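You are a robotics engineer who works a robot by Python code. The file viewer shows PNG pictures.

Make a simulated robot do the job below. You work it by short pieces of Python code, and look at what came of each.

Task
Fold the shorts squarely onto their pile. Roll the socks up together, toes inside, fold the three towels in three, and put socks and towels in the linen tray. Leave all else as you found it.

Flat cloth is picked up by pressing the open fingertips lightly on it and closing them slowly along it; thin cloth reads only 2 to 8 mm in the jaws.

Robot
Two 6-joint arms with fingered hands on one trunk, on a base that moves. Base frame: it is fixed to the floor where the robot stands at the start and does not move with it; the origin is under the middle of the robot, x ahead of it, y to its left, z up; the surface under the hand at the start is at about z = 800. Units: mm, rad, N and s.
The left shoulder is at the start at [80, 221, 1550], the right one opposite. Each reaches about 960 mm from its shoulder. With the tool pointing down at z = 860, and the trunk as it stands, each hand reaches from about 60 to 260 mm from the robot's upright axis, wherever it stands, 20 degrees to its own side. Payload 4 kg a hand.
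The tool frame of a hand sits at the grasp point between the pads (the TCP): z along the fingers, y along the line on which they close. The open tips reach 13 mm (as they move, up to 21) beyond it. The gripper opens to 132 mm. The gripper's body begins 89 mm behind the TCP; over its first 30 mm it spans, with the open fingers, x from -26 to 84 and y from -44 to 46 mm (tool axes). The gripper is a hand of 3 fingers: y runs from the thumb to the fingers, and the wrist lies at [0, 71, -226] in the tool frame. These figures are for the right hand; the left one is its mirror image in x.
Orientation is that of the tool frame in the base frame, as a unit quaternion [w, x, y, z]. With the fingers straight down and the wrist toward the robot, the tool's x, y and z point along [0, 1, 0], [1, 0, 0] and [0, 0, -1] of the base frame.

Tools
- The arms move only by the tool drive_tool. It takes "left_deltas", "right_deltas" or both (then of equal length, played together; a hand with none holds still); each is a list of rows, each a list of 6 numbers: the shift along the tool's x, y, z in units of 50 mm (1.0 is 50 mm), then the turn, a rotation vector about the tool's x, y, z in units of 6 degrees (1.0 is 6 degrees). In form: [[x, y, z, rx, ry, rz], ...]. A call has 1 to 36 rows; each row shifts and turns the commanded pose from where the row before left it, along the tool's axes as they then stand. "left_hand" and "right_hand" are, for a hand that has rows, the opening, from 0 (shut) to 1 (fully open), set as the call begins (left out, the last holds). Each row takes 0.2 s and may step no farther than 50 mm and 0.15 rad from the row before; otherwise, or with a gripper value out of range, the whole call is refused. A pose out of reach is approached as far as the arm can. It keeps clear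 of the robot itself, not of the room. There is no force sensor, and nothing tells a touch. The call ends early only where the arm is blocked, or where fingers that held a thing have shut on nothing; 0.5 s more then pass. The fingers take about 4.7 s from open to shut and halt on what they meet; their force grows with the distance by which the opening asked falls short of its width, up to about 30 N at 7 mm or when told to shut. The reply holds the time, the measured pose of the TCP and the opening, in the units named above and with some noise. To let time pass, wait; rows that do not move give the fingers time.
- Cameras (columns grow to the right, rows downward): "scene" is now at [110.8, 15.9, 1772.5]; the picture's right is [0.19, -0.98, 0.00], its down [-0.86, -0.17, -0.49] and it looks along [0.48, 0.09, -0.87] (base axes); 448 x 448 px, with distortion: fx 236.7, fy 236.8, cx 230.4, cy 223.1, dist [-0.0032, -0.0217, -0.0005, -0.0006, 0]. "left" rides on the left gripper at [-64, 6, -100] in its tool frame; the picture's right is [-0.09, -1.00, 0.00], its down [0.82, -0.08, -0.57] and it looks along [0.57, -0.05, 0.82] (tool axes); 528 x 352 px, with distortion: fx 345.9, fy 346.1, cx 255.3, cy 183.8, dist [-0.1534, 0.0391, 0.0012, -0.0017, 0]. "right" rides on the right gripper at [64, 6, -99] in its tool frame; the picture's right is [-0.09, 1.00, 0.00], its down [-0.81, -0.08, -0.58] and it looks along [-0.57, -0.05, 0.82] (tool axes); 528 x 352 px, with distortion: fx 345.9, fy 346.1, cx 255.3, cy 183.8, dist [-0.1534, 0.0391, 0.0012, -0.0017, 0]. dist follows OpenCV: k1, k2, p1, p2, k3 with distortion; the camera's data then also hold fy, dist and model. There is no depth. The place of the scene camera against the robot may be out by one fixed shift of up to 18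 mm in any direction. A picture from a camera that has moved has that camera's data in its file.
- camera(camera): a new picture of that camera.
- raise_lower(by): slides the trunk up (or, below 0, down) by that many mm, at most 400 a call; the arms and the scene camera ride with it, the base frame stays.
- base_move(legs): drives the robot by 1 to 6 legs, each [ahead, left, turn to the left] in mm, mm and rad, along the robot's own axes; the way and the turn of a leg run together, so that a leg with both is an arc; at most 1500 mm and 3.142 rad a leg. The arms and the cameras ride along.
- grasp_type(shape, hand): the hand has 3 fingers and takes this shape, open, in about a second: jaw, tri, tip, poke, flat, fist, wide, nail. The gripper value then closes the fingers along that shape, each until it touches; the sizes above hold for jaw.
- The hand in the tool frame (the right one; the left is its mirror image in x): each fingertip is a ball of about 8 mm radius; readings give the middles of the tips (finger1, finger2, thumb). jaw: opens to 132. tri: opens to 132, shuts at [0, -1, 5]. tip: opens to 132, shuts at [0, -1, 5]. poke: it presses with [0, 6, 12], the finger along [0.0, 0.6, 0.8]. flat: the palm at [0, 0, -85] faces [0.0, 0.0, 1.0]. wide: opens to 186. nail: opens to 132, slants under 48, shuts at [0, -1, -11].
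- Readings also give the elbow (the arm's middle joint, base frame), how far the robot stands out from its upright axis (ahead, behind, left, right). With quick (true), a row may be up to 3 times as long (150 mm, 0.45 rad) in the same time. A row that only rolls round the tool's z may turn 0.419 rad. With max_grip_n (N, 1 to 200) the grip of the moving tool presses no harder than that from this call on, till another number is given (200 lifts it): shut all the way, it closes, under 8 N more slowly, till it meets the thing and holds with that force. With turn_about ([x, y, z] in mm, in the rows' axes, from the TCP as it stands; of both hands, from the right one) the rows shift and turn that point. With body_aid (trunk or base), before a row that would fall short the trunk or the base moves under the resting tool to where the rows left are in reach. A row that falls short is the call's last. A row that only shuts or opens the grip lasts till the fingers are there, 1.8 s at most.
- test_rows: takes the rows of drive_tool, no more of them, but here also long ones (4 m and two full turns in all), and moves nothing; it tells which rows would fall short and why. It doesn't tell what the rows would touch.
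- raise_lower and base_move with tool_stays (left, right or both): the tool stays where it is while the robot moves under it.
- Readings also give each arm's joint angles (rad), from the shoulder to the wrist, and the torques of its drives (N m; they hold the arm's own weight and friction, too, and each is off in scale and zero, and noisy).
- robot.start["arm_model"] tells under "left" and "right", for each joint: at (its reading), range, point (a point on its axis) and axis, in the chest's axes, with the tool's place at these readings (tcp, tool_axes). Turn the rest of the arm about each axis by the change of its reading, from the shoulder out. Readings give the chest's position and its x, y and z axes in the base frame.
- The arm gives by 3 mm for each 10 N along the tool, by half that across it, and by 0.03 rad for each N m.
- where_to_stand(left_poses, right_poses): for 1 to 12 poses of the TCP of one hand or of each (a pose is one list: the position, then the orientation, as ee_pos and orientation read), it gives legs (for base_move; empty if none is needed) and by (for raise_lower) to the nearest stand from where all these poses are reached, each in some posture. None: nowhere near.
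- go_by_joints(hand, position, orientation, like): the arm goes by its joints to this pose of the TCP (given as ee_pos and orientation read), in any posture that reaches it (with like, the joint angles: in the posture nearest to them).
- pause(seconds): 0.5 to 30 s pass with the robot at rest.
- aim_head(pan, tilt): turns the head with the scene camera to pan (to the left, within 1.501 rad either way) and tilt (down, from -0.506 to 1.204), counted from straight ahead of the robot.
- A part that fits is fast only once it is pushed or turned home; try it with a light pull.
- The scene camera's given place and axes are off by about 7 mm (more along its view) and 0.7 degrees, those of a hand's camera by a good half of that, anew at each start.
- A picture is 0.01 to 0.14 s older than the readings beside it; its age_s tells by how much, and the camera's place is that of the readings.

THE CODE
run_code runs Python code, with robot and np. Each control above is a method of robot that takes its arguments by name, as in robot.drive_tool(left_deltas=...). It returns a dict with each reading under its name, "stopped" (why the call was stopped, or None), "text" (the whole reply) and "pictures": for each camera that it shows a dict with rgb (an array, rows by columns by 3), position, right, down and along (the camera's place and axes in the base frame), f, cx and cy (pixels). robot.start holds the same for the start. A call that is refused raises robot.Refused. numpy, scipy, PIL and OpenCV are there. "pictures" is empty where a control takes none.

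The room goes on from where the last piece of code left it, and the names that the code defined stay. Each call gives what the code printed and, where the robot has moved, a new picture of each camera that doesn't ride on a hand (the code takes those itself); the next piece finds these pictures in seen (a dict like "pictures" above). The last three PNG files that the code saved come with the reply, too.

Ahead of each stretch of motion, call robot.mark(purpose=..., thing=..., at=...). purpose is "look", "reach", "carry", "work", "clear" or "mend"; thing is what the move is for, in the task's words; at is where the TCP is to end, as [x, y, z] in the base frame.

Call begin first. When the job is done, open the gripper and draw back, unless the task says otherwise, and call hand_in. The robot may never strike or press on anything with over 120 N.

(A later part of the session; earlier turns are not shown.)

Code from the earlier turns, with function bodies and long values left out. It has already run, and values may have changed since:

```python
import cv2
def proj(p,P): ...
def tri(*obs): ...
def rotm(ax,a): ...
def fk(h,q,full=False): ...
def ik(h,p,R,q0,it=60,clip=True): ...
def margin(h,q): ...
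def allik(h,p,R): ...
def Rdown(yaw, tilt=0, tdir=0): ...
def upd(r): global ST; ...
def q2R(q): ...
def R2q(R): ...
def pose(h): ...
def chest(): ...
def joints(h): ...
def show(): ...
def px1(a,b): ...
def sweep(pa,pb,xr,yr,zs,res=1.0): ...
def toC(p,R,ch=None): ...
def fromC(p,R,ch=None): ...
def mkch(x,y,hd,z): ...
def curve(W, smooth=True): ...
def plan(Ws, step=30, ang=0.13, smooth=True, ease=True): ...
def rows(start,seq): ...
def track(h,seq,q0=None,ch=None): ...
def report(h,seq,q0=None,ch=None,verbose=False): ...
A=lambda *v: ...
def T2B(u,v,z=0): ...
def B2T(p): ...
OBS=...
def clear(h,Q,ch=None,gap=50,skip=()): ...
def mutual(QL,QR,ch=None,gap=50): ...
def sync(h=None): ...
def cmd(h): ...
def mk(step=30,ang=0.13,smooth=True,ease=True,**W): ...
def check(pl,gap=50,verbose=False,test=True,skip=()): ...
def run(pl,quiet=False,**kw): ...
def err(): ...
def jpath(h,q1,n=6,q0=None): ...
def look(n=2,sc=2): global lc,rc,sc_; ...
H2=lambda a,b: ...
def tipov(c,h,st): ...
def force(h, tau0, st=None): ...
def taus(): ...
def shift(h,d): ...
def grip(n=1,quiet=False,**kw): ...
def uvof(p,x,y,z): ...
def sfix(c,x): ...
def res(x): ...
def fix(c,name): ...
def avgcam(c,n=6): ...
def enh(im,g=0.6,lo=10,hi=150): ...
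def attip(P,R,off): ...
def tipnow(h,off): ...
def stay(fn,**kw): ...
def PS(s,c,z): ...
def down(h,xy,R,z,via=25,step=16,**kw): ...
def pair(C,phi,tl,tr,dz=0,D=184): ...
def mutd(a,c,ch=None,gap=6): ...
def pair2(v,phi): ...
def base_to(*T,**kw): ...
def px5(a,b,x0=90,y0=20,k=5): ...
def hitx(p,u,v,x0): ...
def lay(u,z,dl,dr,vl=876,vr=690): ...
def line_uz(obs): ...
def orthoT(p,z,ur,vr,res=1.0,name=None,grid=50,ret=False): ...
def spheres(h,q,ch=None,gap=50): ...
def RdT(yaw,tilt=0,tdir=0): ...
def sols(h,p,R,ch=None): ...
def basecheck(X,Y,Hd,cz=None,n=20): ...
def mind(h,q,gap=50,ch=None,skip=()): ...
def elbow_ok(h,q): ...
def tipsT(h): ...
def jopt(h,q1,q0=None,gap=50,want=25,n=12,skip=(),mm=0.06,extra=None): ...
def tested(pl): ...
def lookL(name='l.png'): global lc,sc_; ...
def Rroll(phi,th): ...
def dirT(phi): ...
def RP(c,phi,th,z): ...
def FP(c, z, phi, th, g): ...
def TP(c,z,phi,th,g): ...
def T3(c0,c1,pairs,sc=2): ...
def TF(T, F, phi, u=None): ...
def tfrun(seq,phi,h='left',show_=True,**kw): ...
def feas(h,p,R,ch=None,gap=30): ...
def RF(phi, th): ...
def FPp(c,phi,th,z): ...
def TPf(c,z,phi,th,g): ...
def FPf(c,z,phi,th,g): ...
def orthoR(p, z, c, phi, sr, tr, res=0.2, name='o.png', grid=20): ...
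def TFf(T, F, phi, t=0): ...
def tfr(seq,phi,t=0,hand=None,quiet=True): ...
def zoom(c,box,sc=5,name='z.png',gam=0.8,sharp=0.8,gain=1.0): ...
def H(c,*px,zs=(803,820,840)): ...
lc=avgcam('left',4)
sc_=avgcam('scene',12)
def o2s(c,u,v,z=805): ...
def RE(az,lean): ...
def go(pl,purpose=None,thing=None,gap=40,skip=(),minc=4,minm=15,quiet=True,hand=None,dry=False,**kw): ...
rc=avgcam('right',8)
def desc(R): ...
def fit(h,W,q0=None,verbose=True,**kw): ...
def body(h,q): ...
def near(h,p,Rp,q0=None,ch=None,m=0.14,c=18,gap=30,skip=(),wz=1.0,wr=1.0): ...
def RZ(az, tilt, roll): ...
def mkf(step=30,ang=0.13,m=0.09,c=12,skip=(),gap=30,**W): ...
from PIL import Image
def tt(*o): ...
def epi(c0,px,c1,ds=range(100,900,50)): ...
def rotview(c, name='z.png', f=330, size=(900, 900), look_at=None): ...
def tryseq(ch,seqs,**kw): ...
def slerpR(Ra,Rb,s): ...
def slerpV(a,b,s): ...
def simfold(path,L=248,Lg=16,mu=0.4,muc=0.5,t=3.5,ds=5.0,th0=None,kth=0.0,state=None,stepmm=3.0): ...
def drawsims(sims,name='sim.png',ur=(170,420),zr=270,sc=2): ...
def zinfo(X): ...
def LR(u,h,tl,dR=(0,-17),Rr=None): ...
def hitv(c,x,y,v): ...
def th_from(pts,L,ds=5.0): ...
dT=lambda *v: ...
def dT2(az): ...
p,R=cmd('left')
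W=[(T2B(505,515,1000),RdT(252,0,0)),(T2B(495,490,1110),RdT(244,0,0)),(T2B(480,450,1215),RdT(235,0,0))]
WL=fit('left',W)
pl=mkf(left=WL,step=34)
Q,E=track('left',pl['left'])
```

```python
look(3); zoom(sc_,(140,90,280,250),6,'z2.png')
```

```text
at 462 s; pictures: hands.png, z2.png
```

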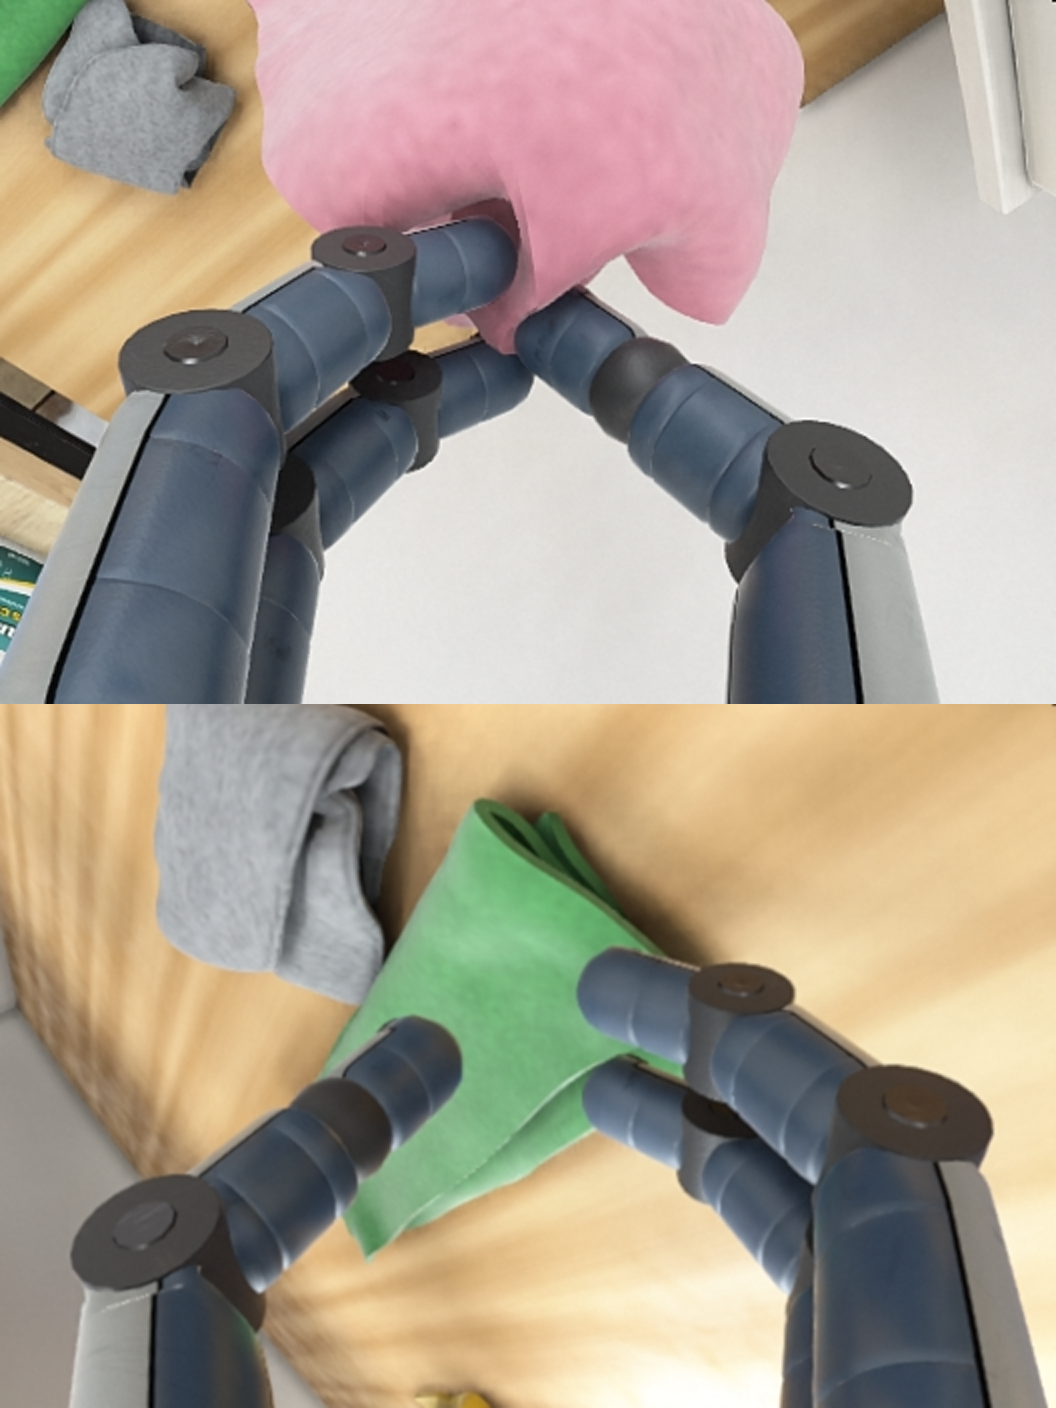

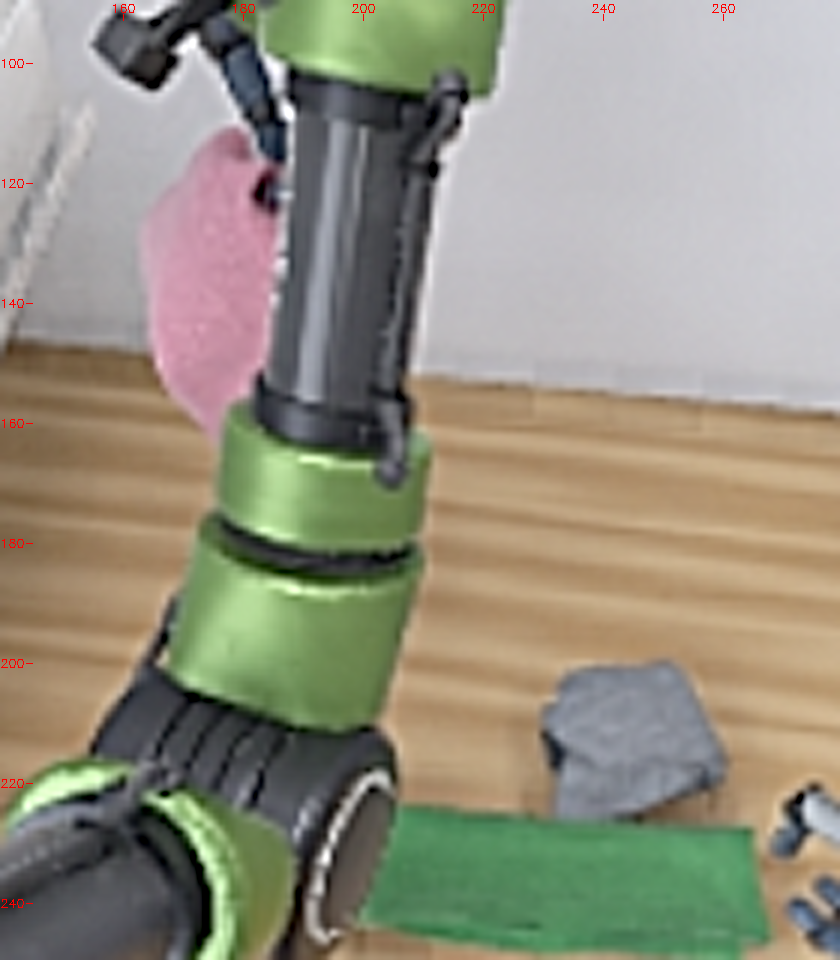

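```python
robot.mark(purpose='carry',thing='towels',at=[float(x) for x in T2B(330,455,1216)])
base_to((106,-126,0)); show()
print(B2T(cmd('left')[0]),B2T(cmd('right')[0]))
WR=fit('right',[(T2B(190,205,925),RZ(58,60,140)),(T2B(235,270,975),RZ(66,84,95))],m=0.1)
pl=mkf(right=WR,ang=0.14)
go(pl,dry=True,gap=30)
```

```text
t 463.9 stopped None base [105.6, -132.0, 0.003] chest [107.3, -129.6, 1414.8]
left [741.7, 92.6, 1214.7] gap 1.4 q [-0.19  0.69  1.89 -0.83 -1.87 -2.55] tau [-0.64 18.84  6.14 -0.41  0.63 -0.08]
right [603.7, -204.7, 885.9] gap 21.1 q [ 0.01 -0.25  1.87  1.25 -0.88  1.82] tau [0.09 5.52 9.14 0.69 0.12 0.39]
[ 328.54  454.93 1214.45] [170.75 164.66 885.24]
  right [190. 205. 925.] dev 0 e 0.0 z az 58 tilt 60 | y az 179 el -42 [-0.03 -0.23  1.77  1.7  -0.62  2.04]
  right [235. 270. 975.] dev 1 e 0.0 z az 66 tilt 85 | y az 156 el -6 [-0.19 -0.11  1.64  1.67 -0.32  2.9 ]
right n12 err 0.000 margin 0.10 clear 64@2
  mutual (200, 'elbow', 'hand4', 11)
at 465 s; pictures: scene
```

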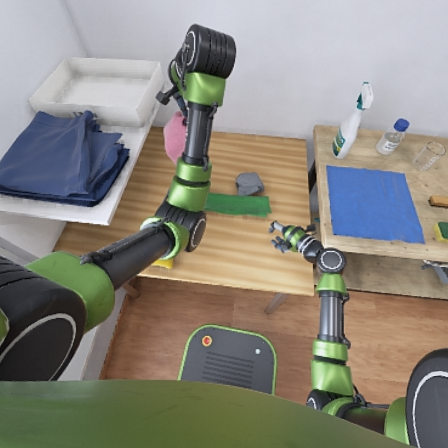

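```python
WR=fit('right',[(T2B(205,200,925),RZ(60,60,142)),(T2B(255,255,975),RZ(72,84,103))],m=0.1)
pl=mkf(right=WR,ang=0.14)
go(pl,'reach','towels',gap=30,right_hand=0.25)
look(2)
```

```text
right [205. 200. 925.] dev 0 e 0.0 z az 60 tilt 60 | y az 183 el -43 [ 0.   -0.17  1.71  1.69 -0.71  2.02]
  right [255. 255. 975.] dev 0 e 0.0 z az 72 tilt 84 | y az 163 el -13 [-0.1  -0.    1.52  1.79 -0.56  2.69]
right n12 err 0.000 margin 0.32 clear 34@9
  mutual (228, 'elbow', 'hand4', 11)
at 471 s; pictures: scene, hands.png
```

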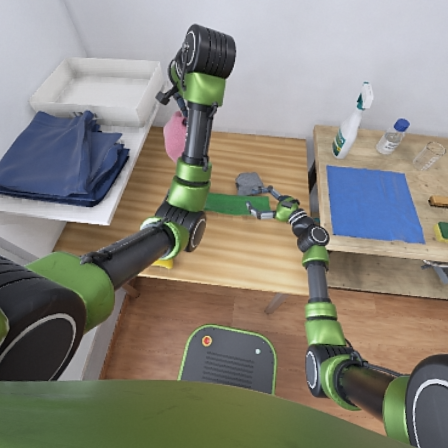

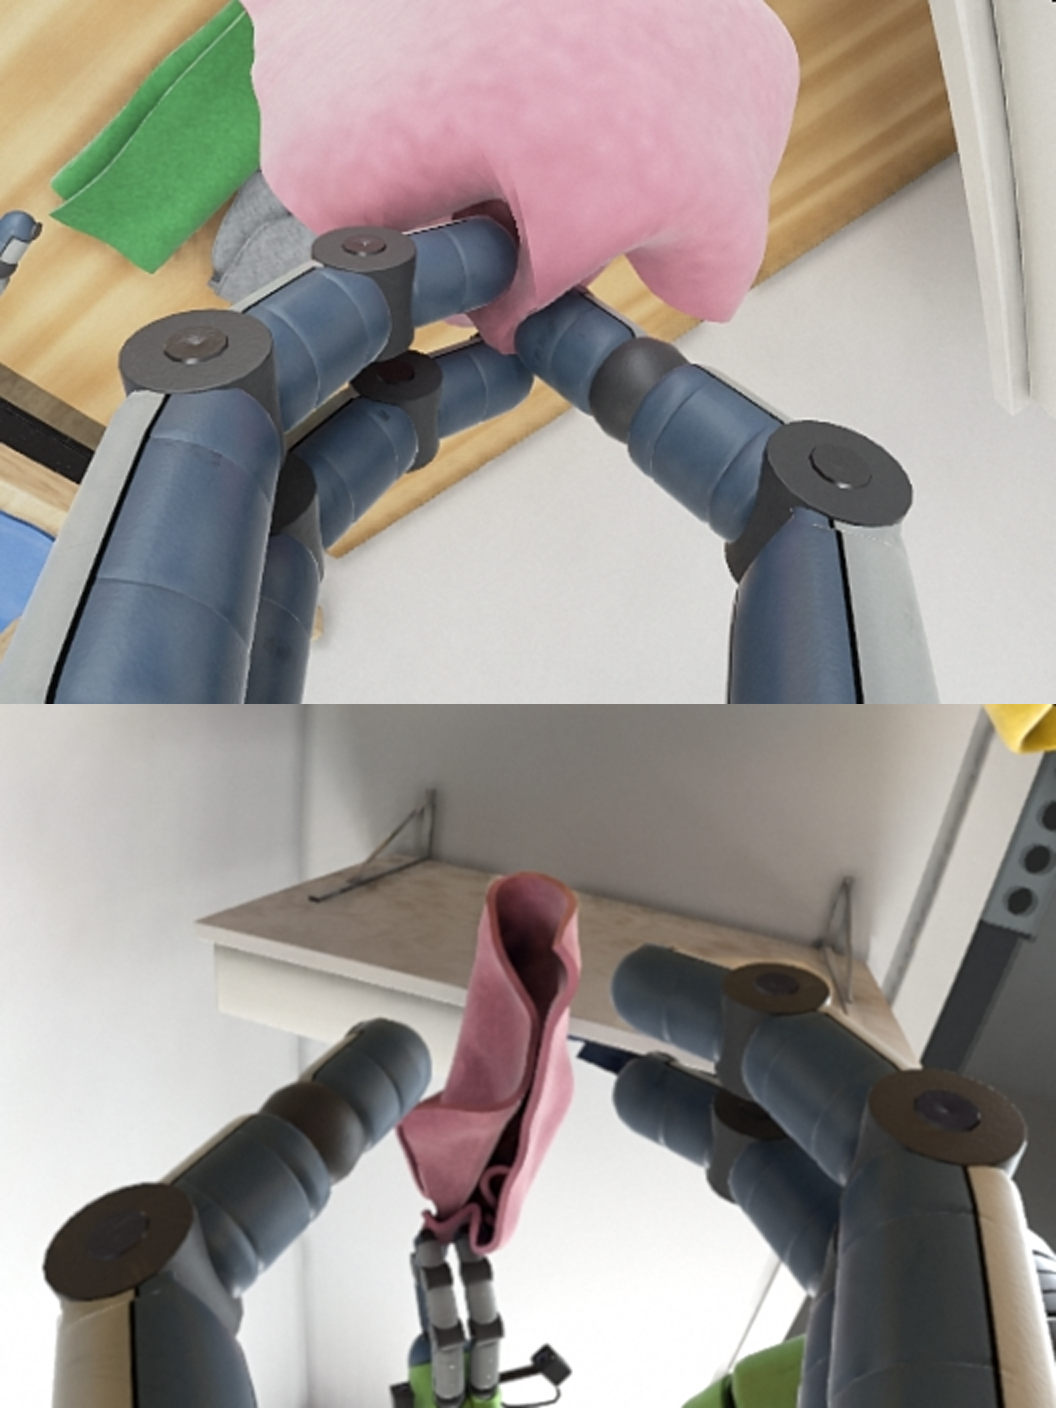

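```python
look(8)
im=np.asarray(rc['rgb']).astype(np.float32)[70:300,180:320][::-1,::-1]
im=cv2.resize(im,None,fx=6,fy=6,interpolation=cv2.INTER_CUBIC); im=im+0.8*(im-cv2.GaussianBlur(im,(0,0),8))
Image.fromarray((255*(np.clip(im*1.2,0,255)/255)**0.65).astype(np.uint8)).save('z.png')
zoom(lc,(150,60,400,220),4,'z2.png',gam=0.8)
for px in [(265,85),(283,125),(200,212),(215,253),(243,273),(247,232)]:
    print(px,[hitv(rc,*px,v).round(0).tolist() for v in (400,450,500)])
```

```text
(265, 85) [[294.0, 400.0, 975.0], [307.0, 450.0, 987.0], [319.0, 500.0, 998.0]]
(283, 125) [[276.0, 400.0, 1002.0], [285.0, 450.0, 1019.0], [293.0, 500.0, 1036.0]]
(200, 212) [[338.0, 400.0, 1102.0], [359.0, 450.0, 1139.0], [380.0, 500.0, 1176.0]]
(215, 253) [[319.0, 400.0, 1144.0], [337.0, 450.0, 1190.0], [354.0, 500.0, 1235.0]]
(243, 273) [[288.0, 400.0, 1158.0], [299.0, 450.0, 1206.0], [311.0, 500.0, 1254.0]]
(247, 232) [[291.0, 400.0, 1108.0], [302.0, 450.0, 1146.0], [314.0, 500.0, 1185.0]]
at 471 s; pictures: hands.png, z.png, z2.png
```

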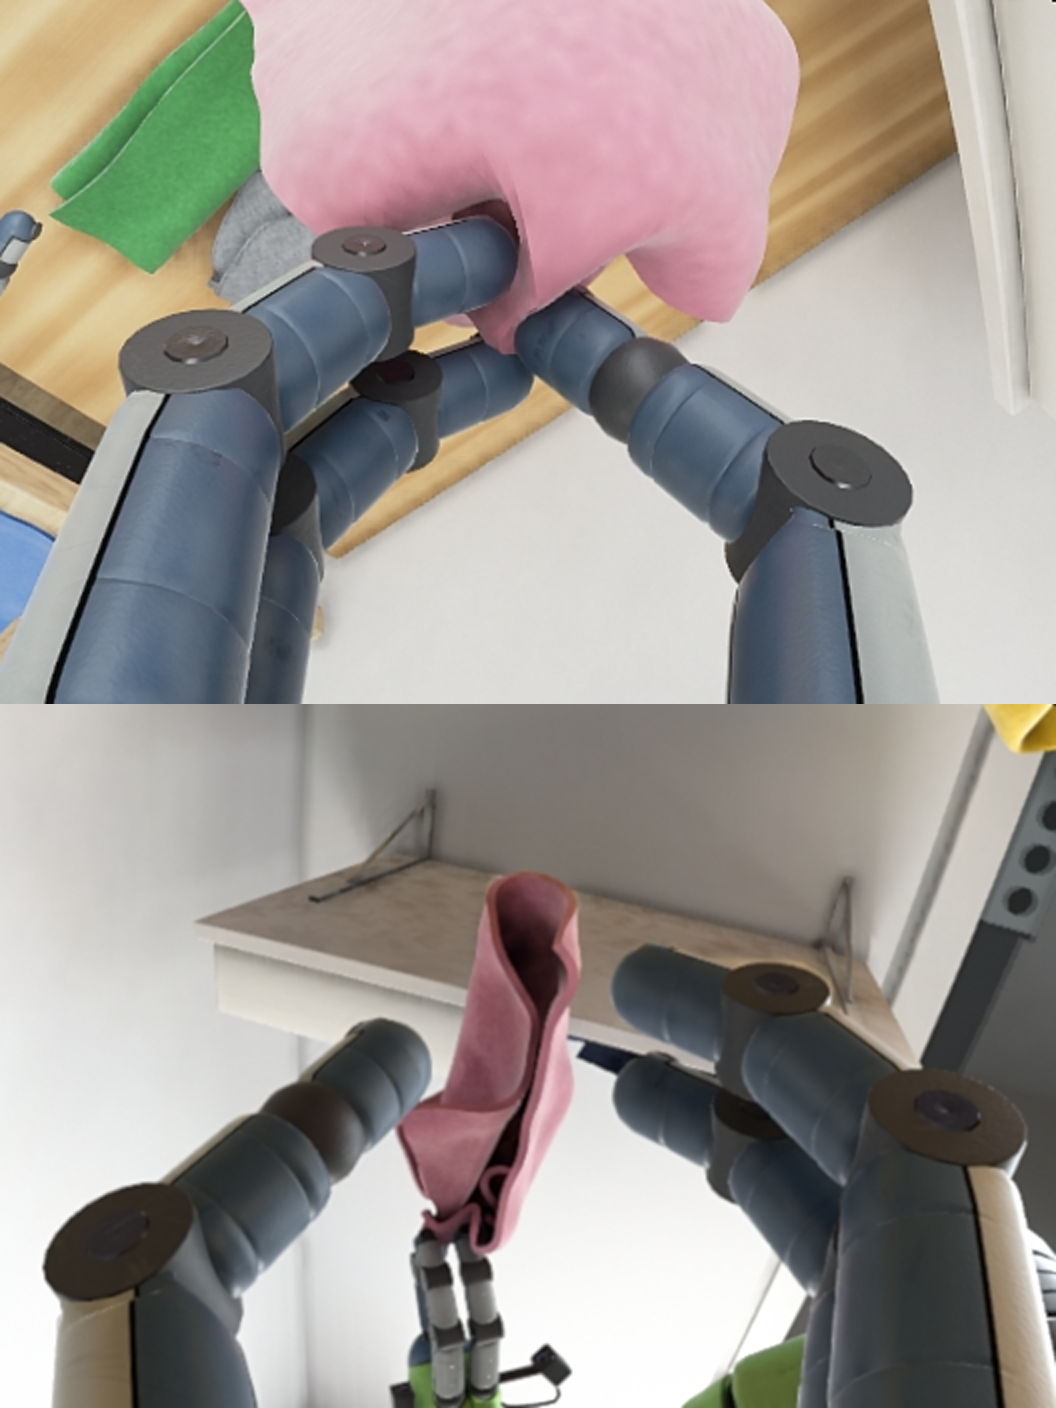

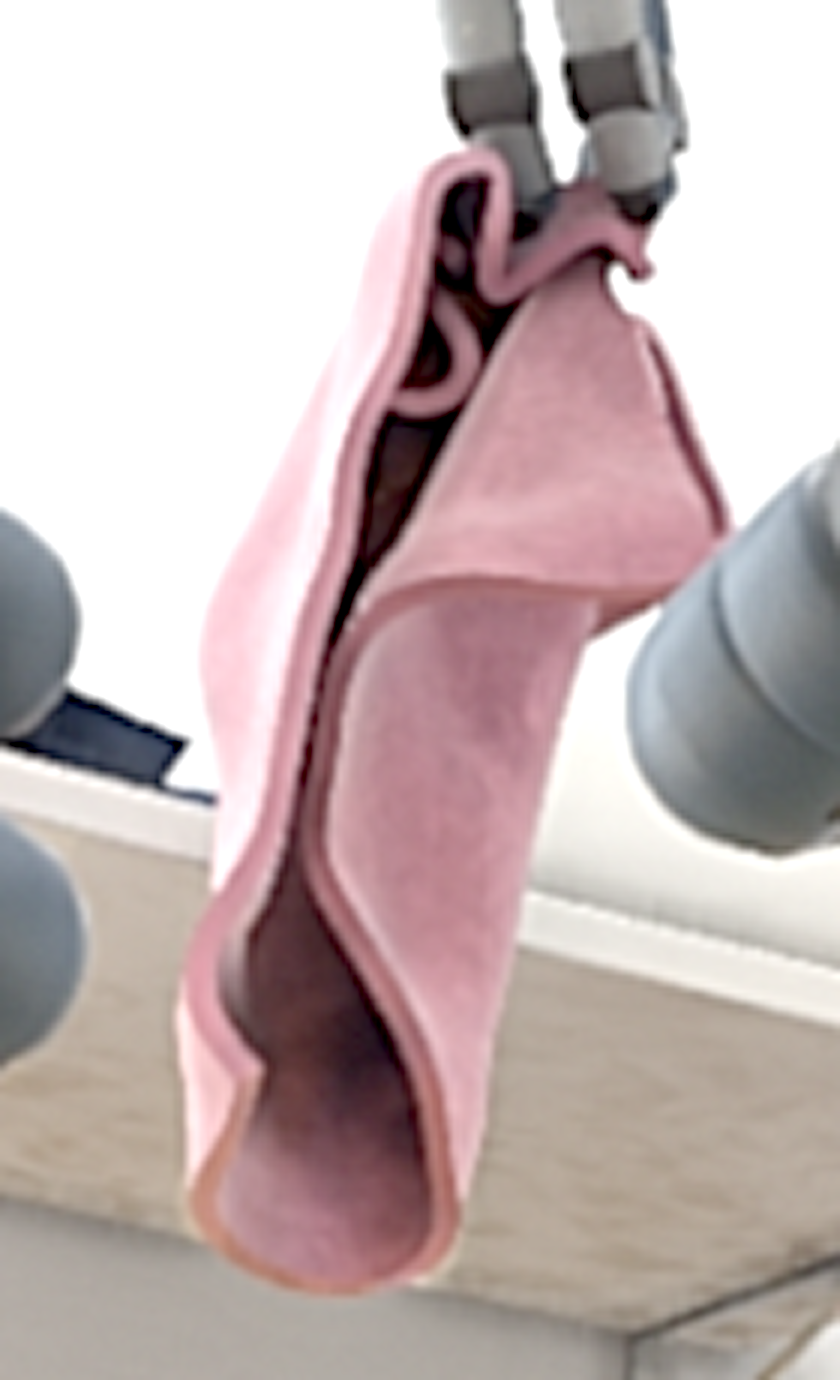

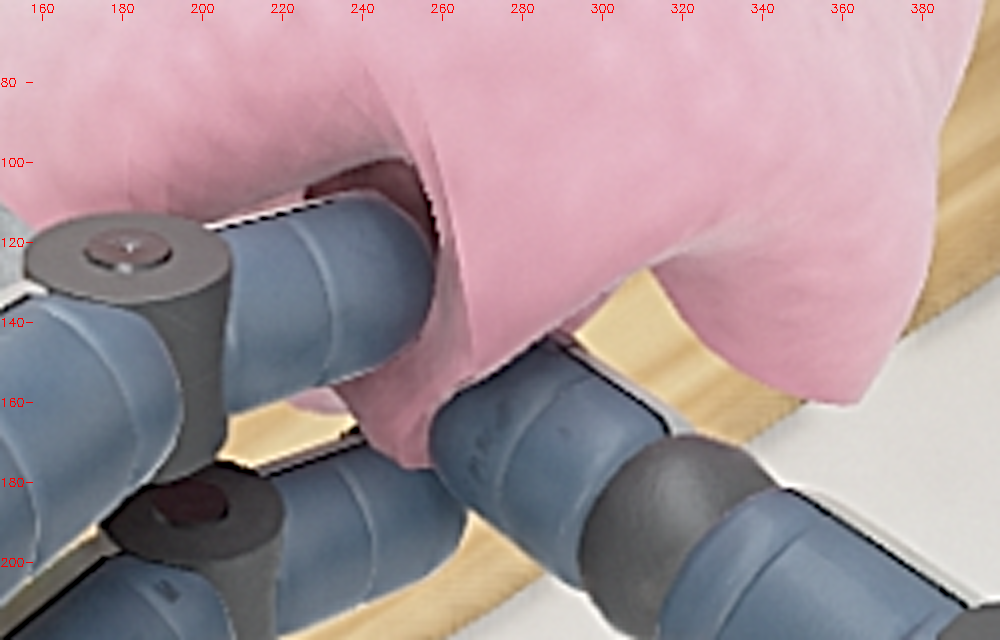

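```python
rc0=rc; pR,RR=cmd('right')
pl=mk(right=[(T2B(266,335,978),RR)],step=30)
go(pl,'reach','towels',gap=30,right_hand=0.2)
look(6); zoom(rc0,(230,70,320,170),8,'z2.png',gam=0.65,gain=1.2); zoom(rc,(200,50,360,250),5,'z.png',gam=0.65,gain=1.2)
```

```text
right n4 err 0.000 margin 0.33 clear 47@0
  mutual (190, 'elbow', 'hand4', 3)
at 473 s; pictures: scene, hands.png, z2.png, z.png
```

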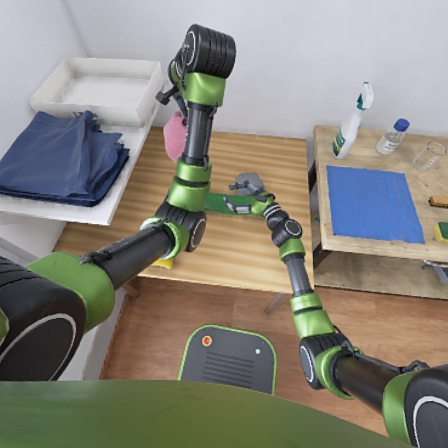

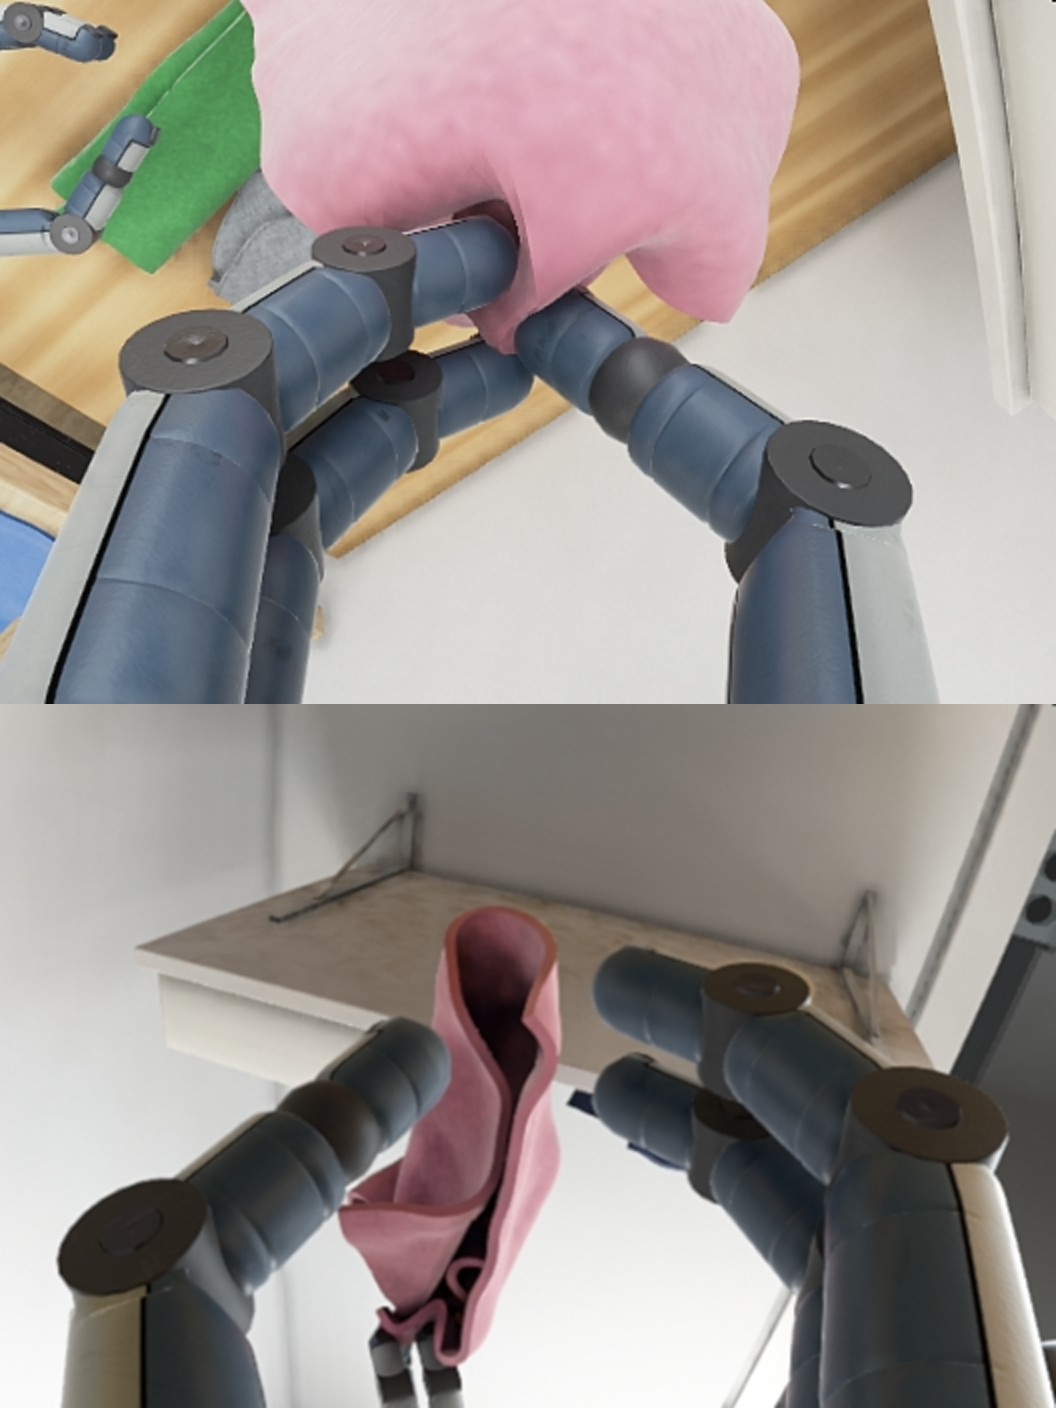

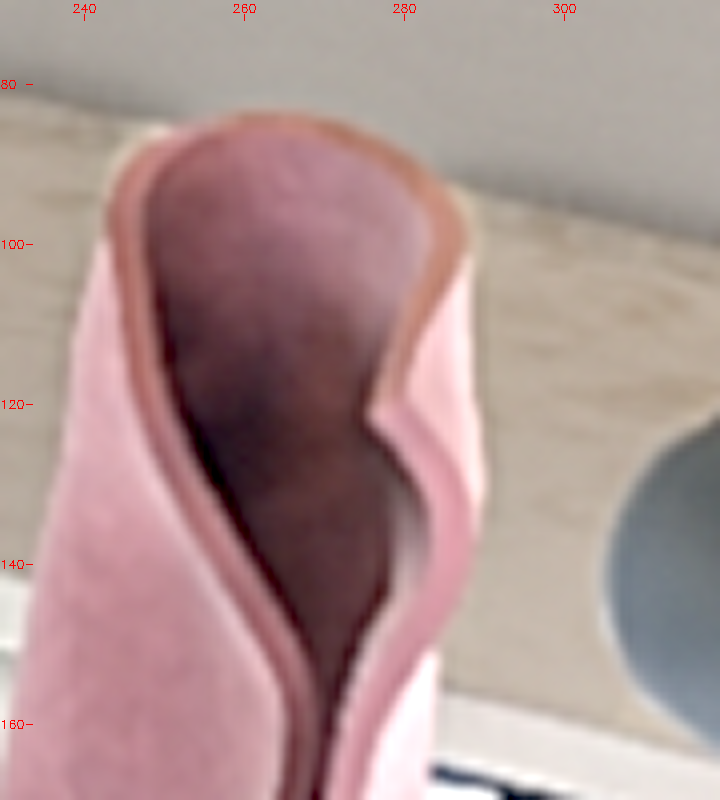

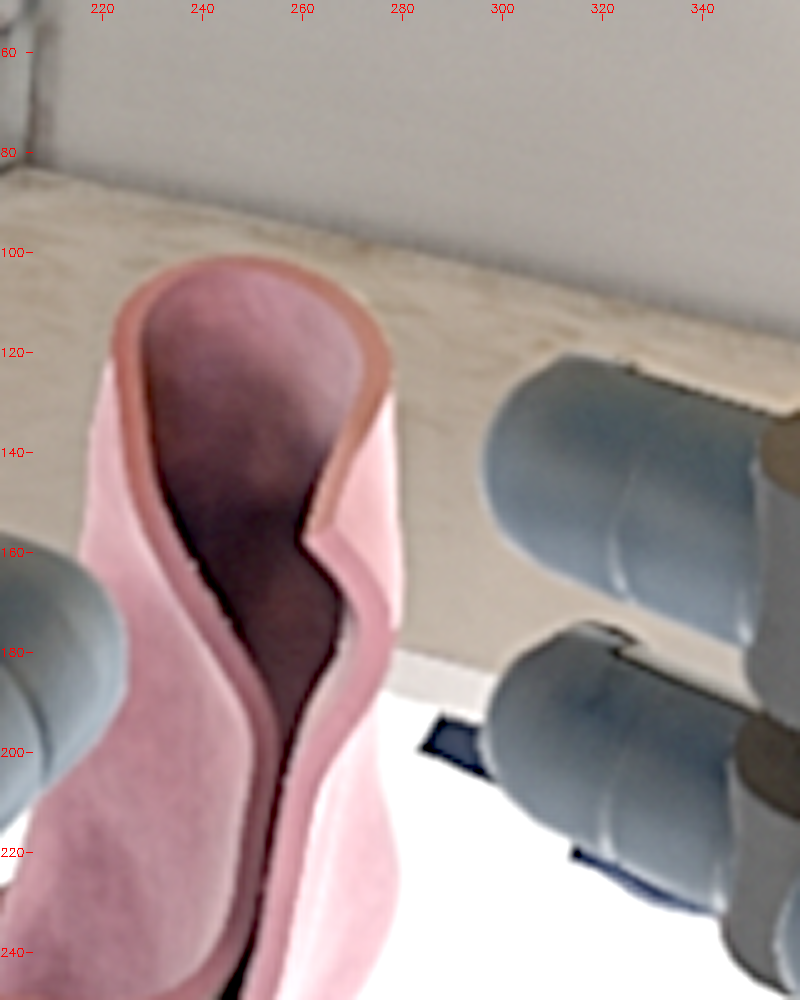

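```python
pR,RR=pose('right')
for a,b in [((277.3,121),(262,156.5)),((286,98),(275,121)),((265,84.5),(247,101.5)),((286,136),(274,176)),((245,97),(224.5,121)),((199,211),(170,254)),((243,274),(226,330))]:
    X=tt((rc0,*a),(rc,*b)); print('    tool',(RR.T@(X-pR)).round(0),'to L %.0f'%np.linalg.norm(X-pose('left')[0]), 'in lc',proj(lc,X)[0].round(0))
```

```text
[ 285.  422. 1007.] [0.1, 0.1] dist to R tcp 93
    tool [-39.  -2.  84.] to L 214 in lc [134.   2.]
[289. 465. 998.] [0.4, 0.4] dist to R tcp 133
    tool [-37.   9. 127.] to L 221 in lc [180. -31.]
[312. 468. 990.] [1.0, 1.0] dist to R tcp 141
    tool [-25. -10. 138.] to L 226 in lc [200. -12.]
[ 276.  423. 1019.] [0.1, 0.1] dist to R tcp 97
    tool [-52.   5.  81.] to L 205 in lc [126.  -5.]
[ 326.  460. 1004.] [0.7, 0.7] dist to R tcp 141
    tool [-35. -28. 133.] to L 211 in lc [204.  12.]
[ 362.  451. 1139.] [0.9, 0.9] dist to R tcp 220
    tool [-157.  -95.  122.] to L 84 in lc [255. 125.]
[ 296.  438. 1196.] [0.2, 0.2] dist to R tcp 243
    tool [-222.  -51.   83.] to L 39 in lc [158. 107.]
at 473 s; pictures: none, as the robot has not moved
```

```python
pl=mk(right=[(pR+RR@A(-40,4,45),RR),(pR+RR@A(-48,5,90),RR)],step=22)
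go(pl,'reach','towels',gap=30)
look(3); zoom(rc,(170,60,370,260),5,'z.png',gam=0.65,gain=1.2)
```

```text
right n6 err 0.000 margin 0.25 clear 92@0
  mutual (126, 'elbow', 'wrist', 5)
at 475 s; pictures: scene, hands.png, z.png
```

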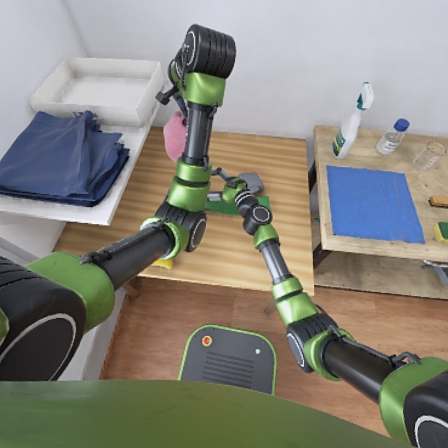

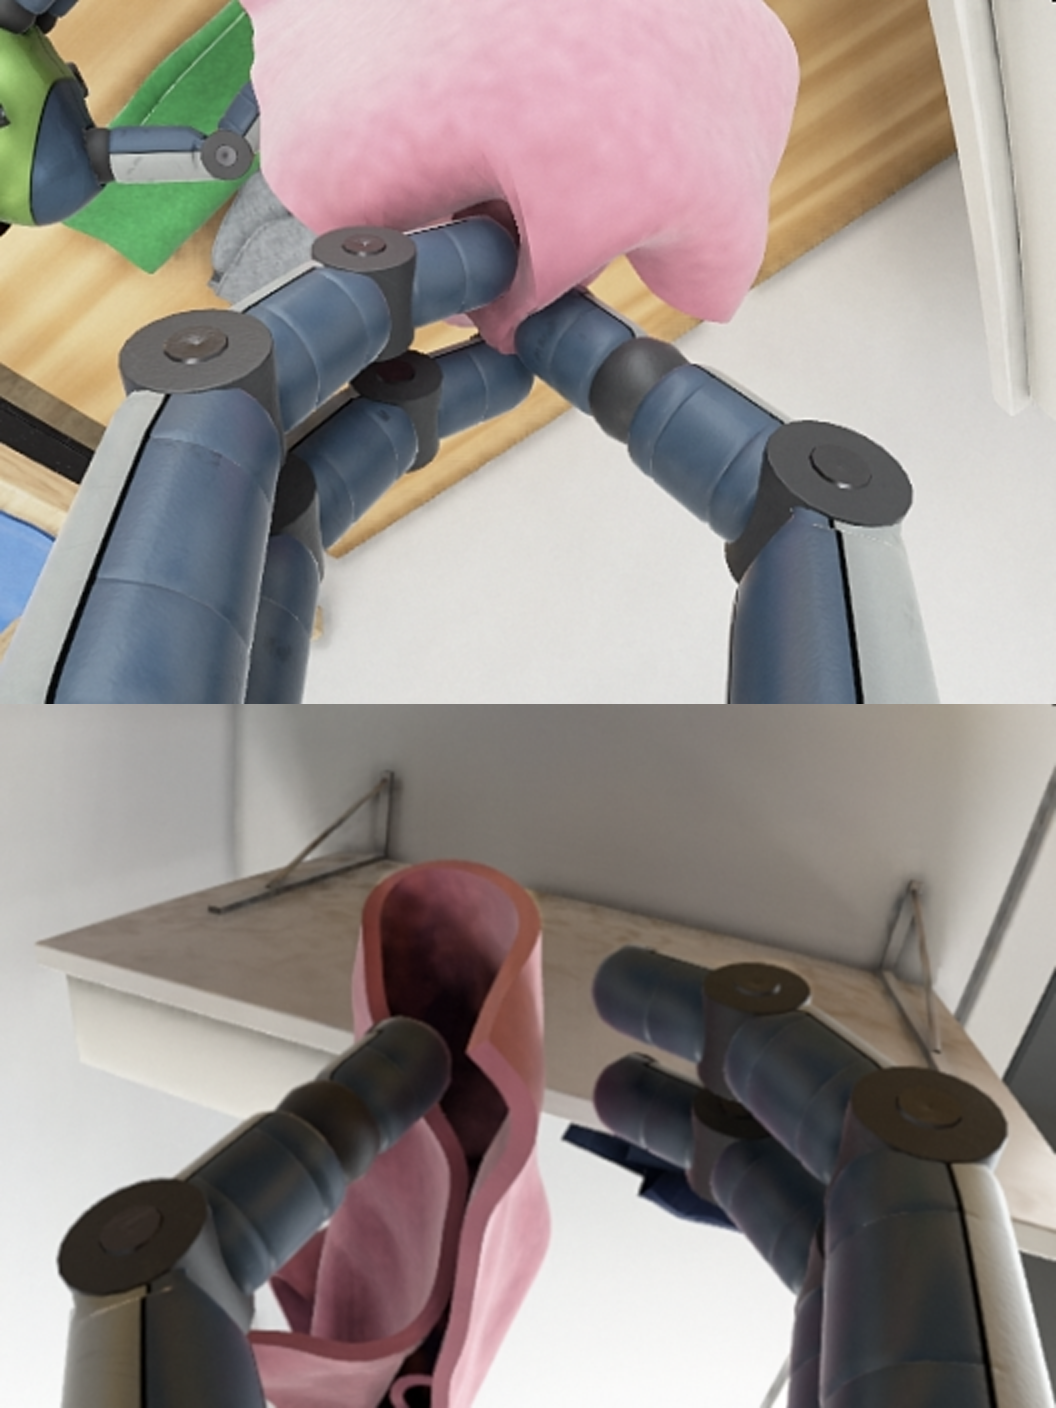

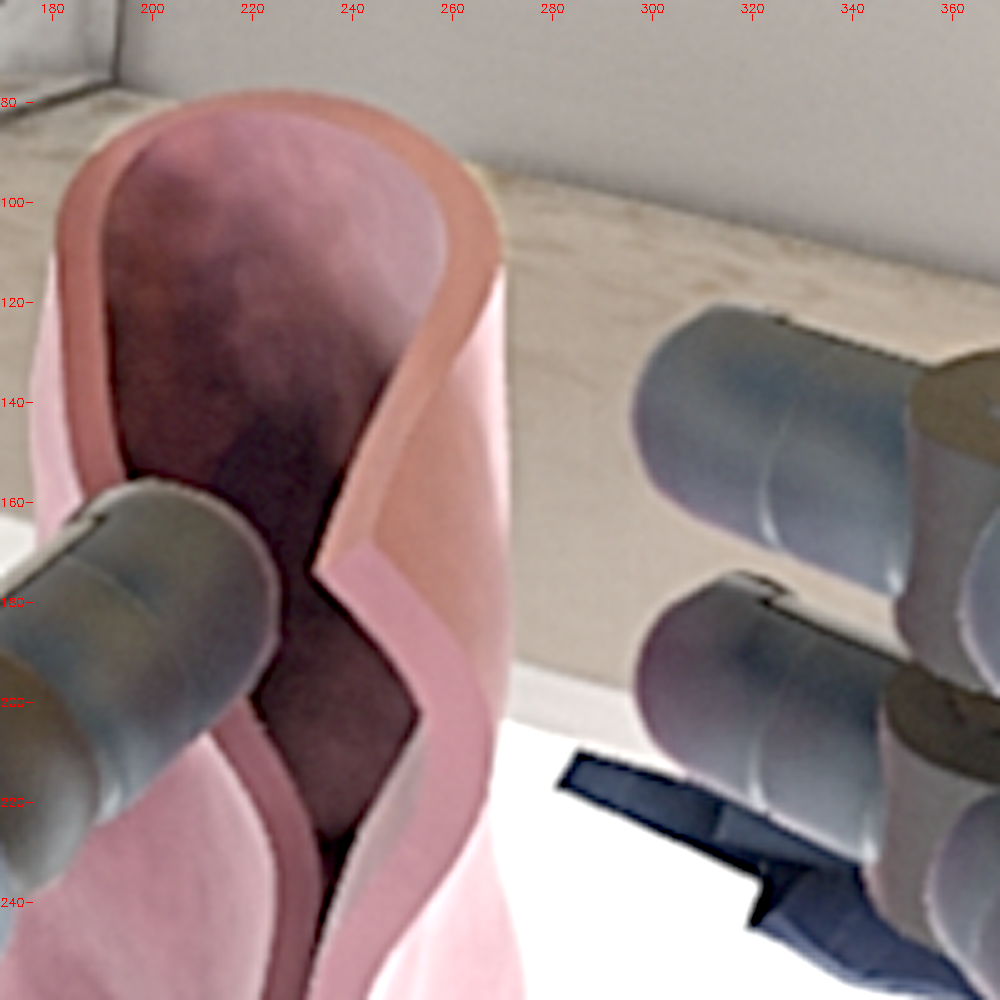

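```python
pR,RR=pose('right')
X=tt((rc0,277.3,121),(rc,238,170.5)); d=RR.T@(X-pR); print(d.round(1))
if -14<d[2]<-2 and 5<d[0]<16:
    grip(1,right=0.0); look(2); zoom(rc,(170,60,370,260),5,'z.png',gam=0.65,gain=1.2)
```

```text
[ 286.  425. 1008.] [0.1, 0.1] dist to R tcp 11
[ 7.9 -7.  -2.6]
t 477.3 stopped None base [105.6, -132.0, 0.003] chest [107.2, -128.9, 1414.8]
left [740.9, 93.1, 1215.0] gap 1.4 q [-0.19  0.69  1.9  -0.83 -1.87 -2.55] tau [-0.33 19.37  5.81 -0.3   0.74 -0.03]
right [694.5, 67.7, 1013.9] gap 0.0 q [-0.5   0.16  1.45  1.8  -0.14  2.67] tau [ 0.42 14.64  8.81  0.26 -0.29  0.55]
   left meas-cmd [-1.73 -2.17  0.51] rot [ 0.09 -0.15  0.25] tips [[-11.5, 5.8, 5.7], [12.4, 0.2, 4.0], [0.1, -11.3, 2.9]]
   right meas-cmd [-0.58  0.48  0.1 ] rot [-0.52  0.01  0.01] tips [[12.4, 3.1, 4.6], [-12.6, 5.7, 6.7], [0.5, -6.3, 4.4]]
at 478 s; pictures: scene, hands.png, z.png
```

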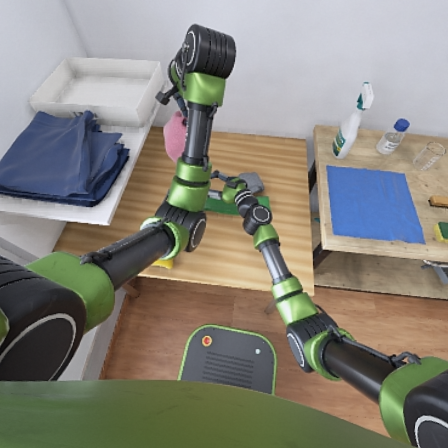

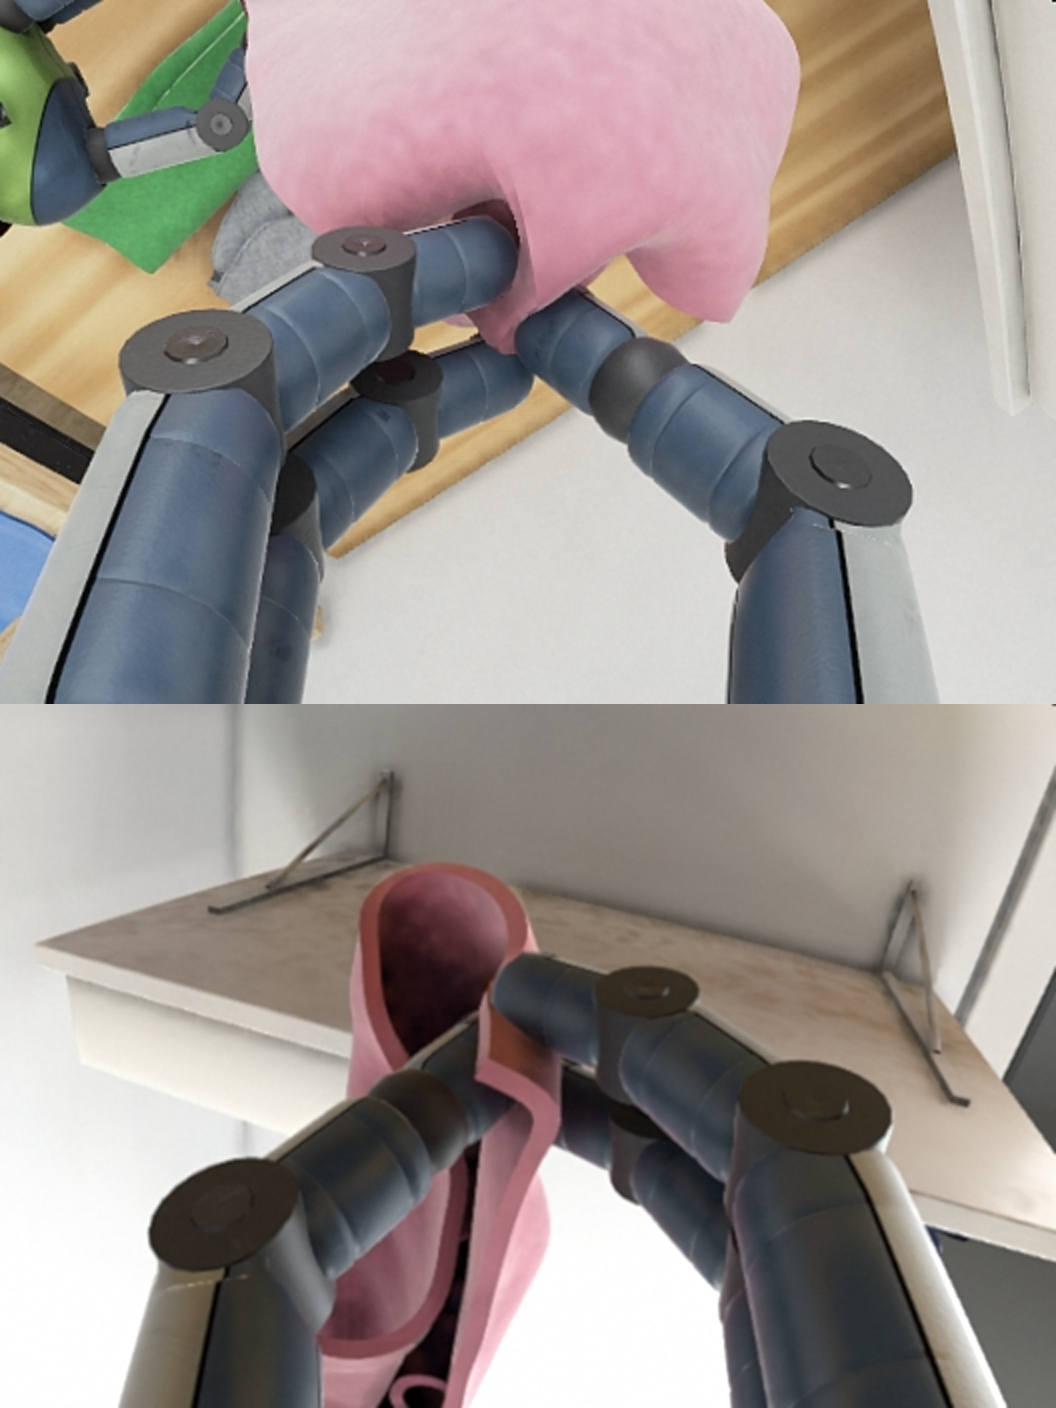

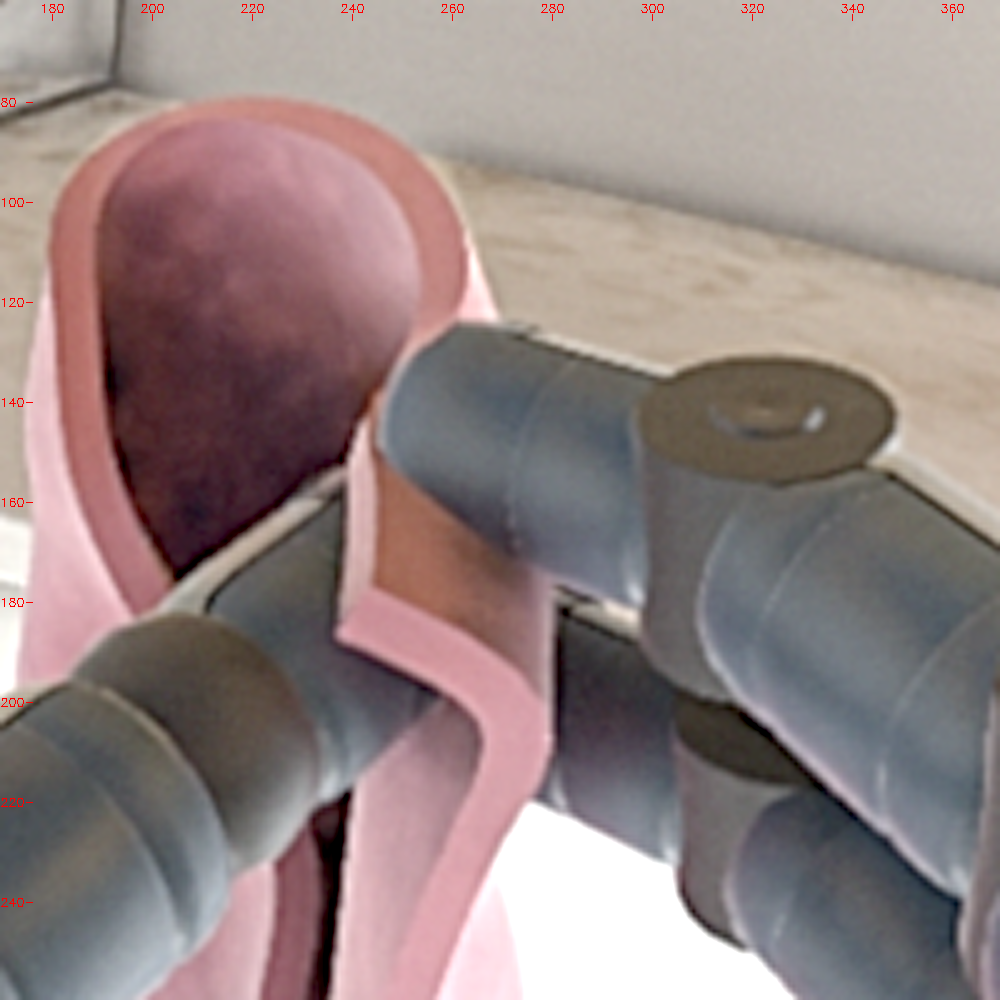

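```python
WR=[(T2B(288,335,1025),RZ(80,68,112)),(T2B(298,245,1080),RZ(82,38,128)),(T2B(308,222,1150),RZ(80,15,145)),(T2B(312,228,1203),RdT(235,0,0))]
WL=[(T2B(312,462,1180),RZ(5,45,-100)),(T2B(290,455,1110),RZ(350,66,-25)),(T2B(268,390,1025),RZ(330,76,45)),(T2B(254,292,977),RZ(315,80,90))]
WR=fit('right',WR,m=0.1); WL=fit('left',WL)
pl=mkf(left=WL,right=WR,step=28,ang=0.14)
go(pl,dry=True,gap=6)
print([round(np.linalg.norm(a[0]-b[0])) for a,b in zip(pl['left'],pl['right'])])
for h in pl:
    Q,E=track(h,pl[h]); print(h,np.abs(np.diff(np.array([joints(h)]+list(Q)),axis=0)).max(1).round(2))
```

```text
right [ 288.  335. 1025.] dev 3 e 0.0 z az 80 tilt 70 | y az 179 el -23 [-0.24  0.19  1.55  1.32 -0.62  2.9 ]
  right [ 298.  245. 1080.] dev 4 e 0.0 z az 82 tilt 39 | y az 207 el -25 [-0.12  0.36  1.77  0.87 -1.19  2.9 ]
  right [ 308.  222. 1150.] dev 0 e 0.0 z az 80 tilt 15 | y az 224 el -12 [-0.19  0.62  1.77  0.6  -1.62  2.82]
  right [ 312.  228. 1203.] dev 0 e 0.0 z az 61 tilt 0 | y az 235 el -0 [-0.29  0.82  1.65  0.47 -1.88  2.69]
  left [ 312.  462. 1180.] dev 0 e 0.0 z az 5 tilt 45 | y az 268 el -7 [-0.22  0.35  2.16 -0.97 -1.74 -1.66]
  left [ 290.  455. 1110.] dev 0 e 0.0 z az 350 tilt 66 | y az 301 el 56 [-0.04  0.09  2.27 -0.25 -1.83 -0.48]
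  left [ 268.  390. 1025.] dev 8 e 0.0 z az 338 tilt 74 | y az 51 el 47 [ 0.12 -0.1   2.08  0.69 -1.5   0.1 ]
  left [254. 292. 977.] dev 0 e 0.0 z az 315 tilt 80 | y az 45 el 0 [ 0.09 -0.01  1.62  1.43 -1.52  0.16]
left n31 err 0.000 margin 0.09 clear 15@25; right n31 err 0.000 margin 0.09 clear 118@0
  mutual (134, 'elbow', 'wrist', 0)
[207, 206, 204, 203, 202, 201, 202, 202, 203, 203, 204, 205, 207, 209, 211, 212, 212, 211, 210, 209, 209, 210, 211, 213, 215, 219, 223, 228, 234, 239, 242]
left [0.06 0.12 0.13 0.13 0.14 0.15 0.16 0.11 0.12 0.13 0.13 0.14 0.14 0.14 0.14 0.13 0.13 0.12 0.12 0.12 0.11 0.11 0.11 0.11 0.12 0.12 0.12 0.12 0.11 0.12 0.06]
right [0.05 0.16 0.1  0.08 0.08 0.07 0.07 0.06 0.07 0.07 0.07 0.07 0.07 0.06 0.06 0.05 0.06 0.06 0.06 0.05 0.05 0.05 0.05 0.05 0.05 0.04 0.04 0.04 0.04 0.03 0.02]
at 478 s; pictures: scene
```

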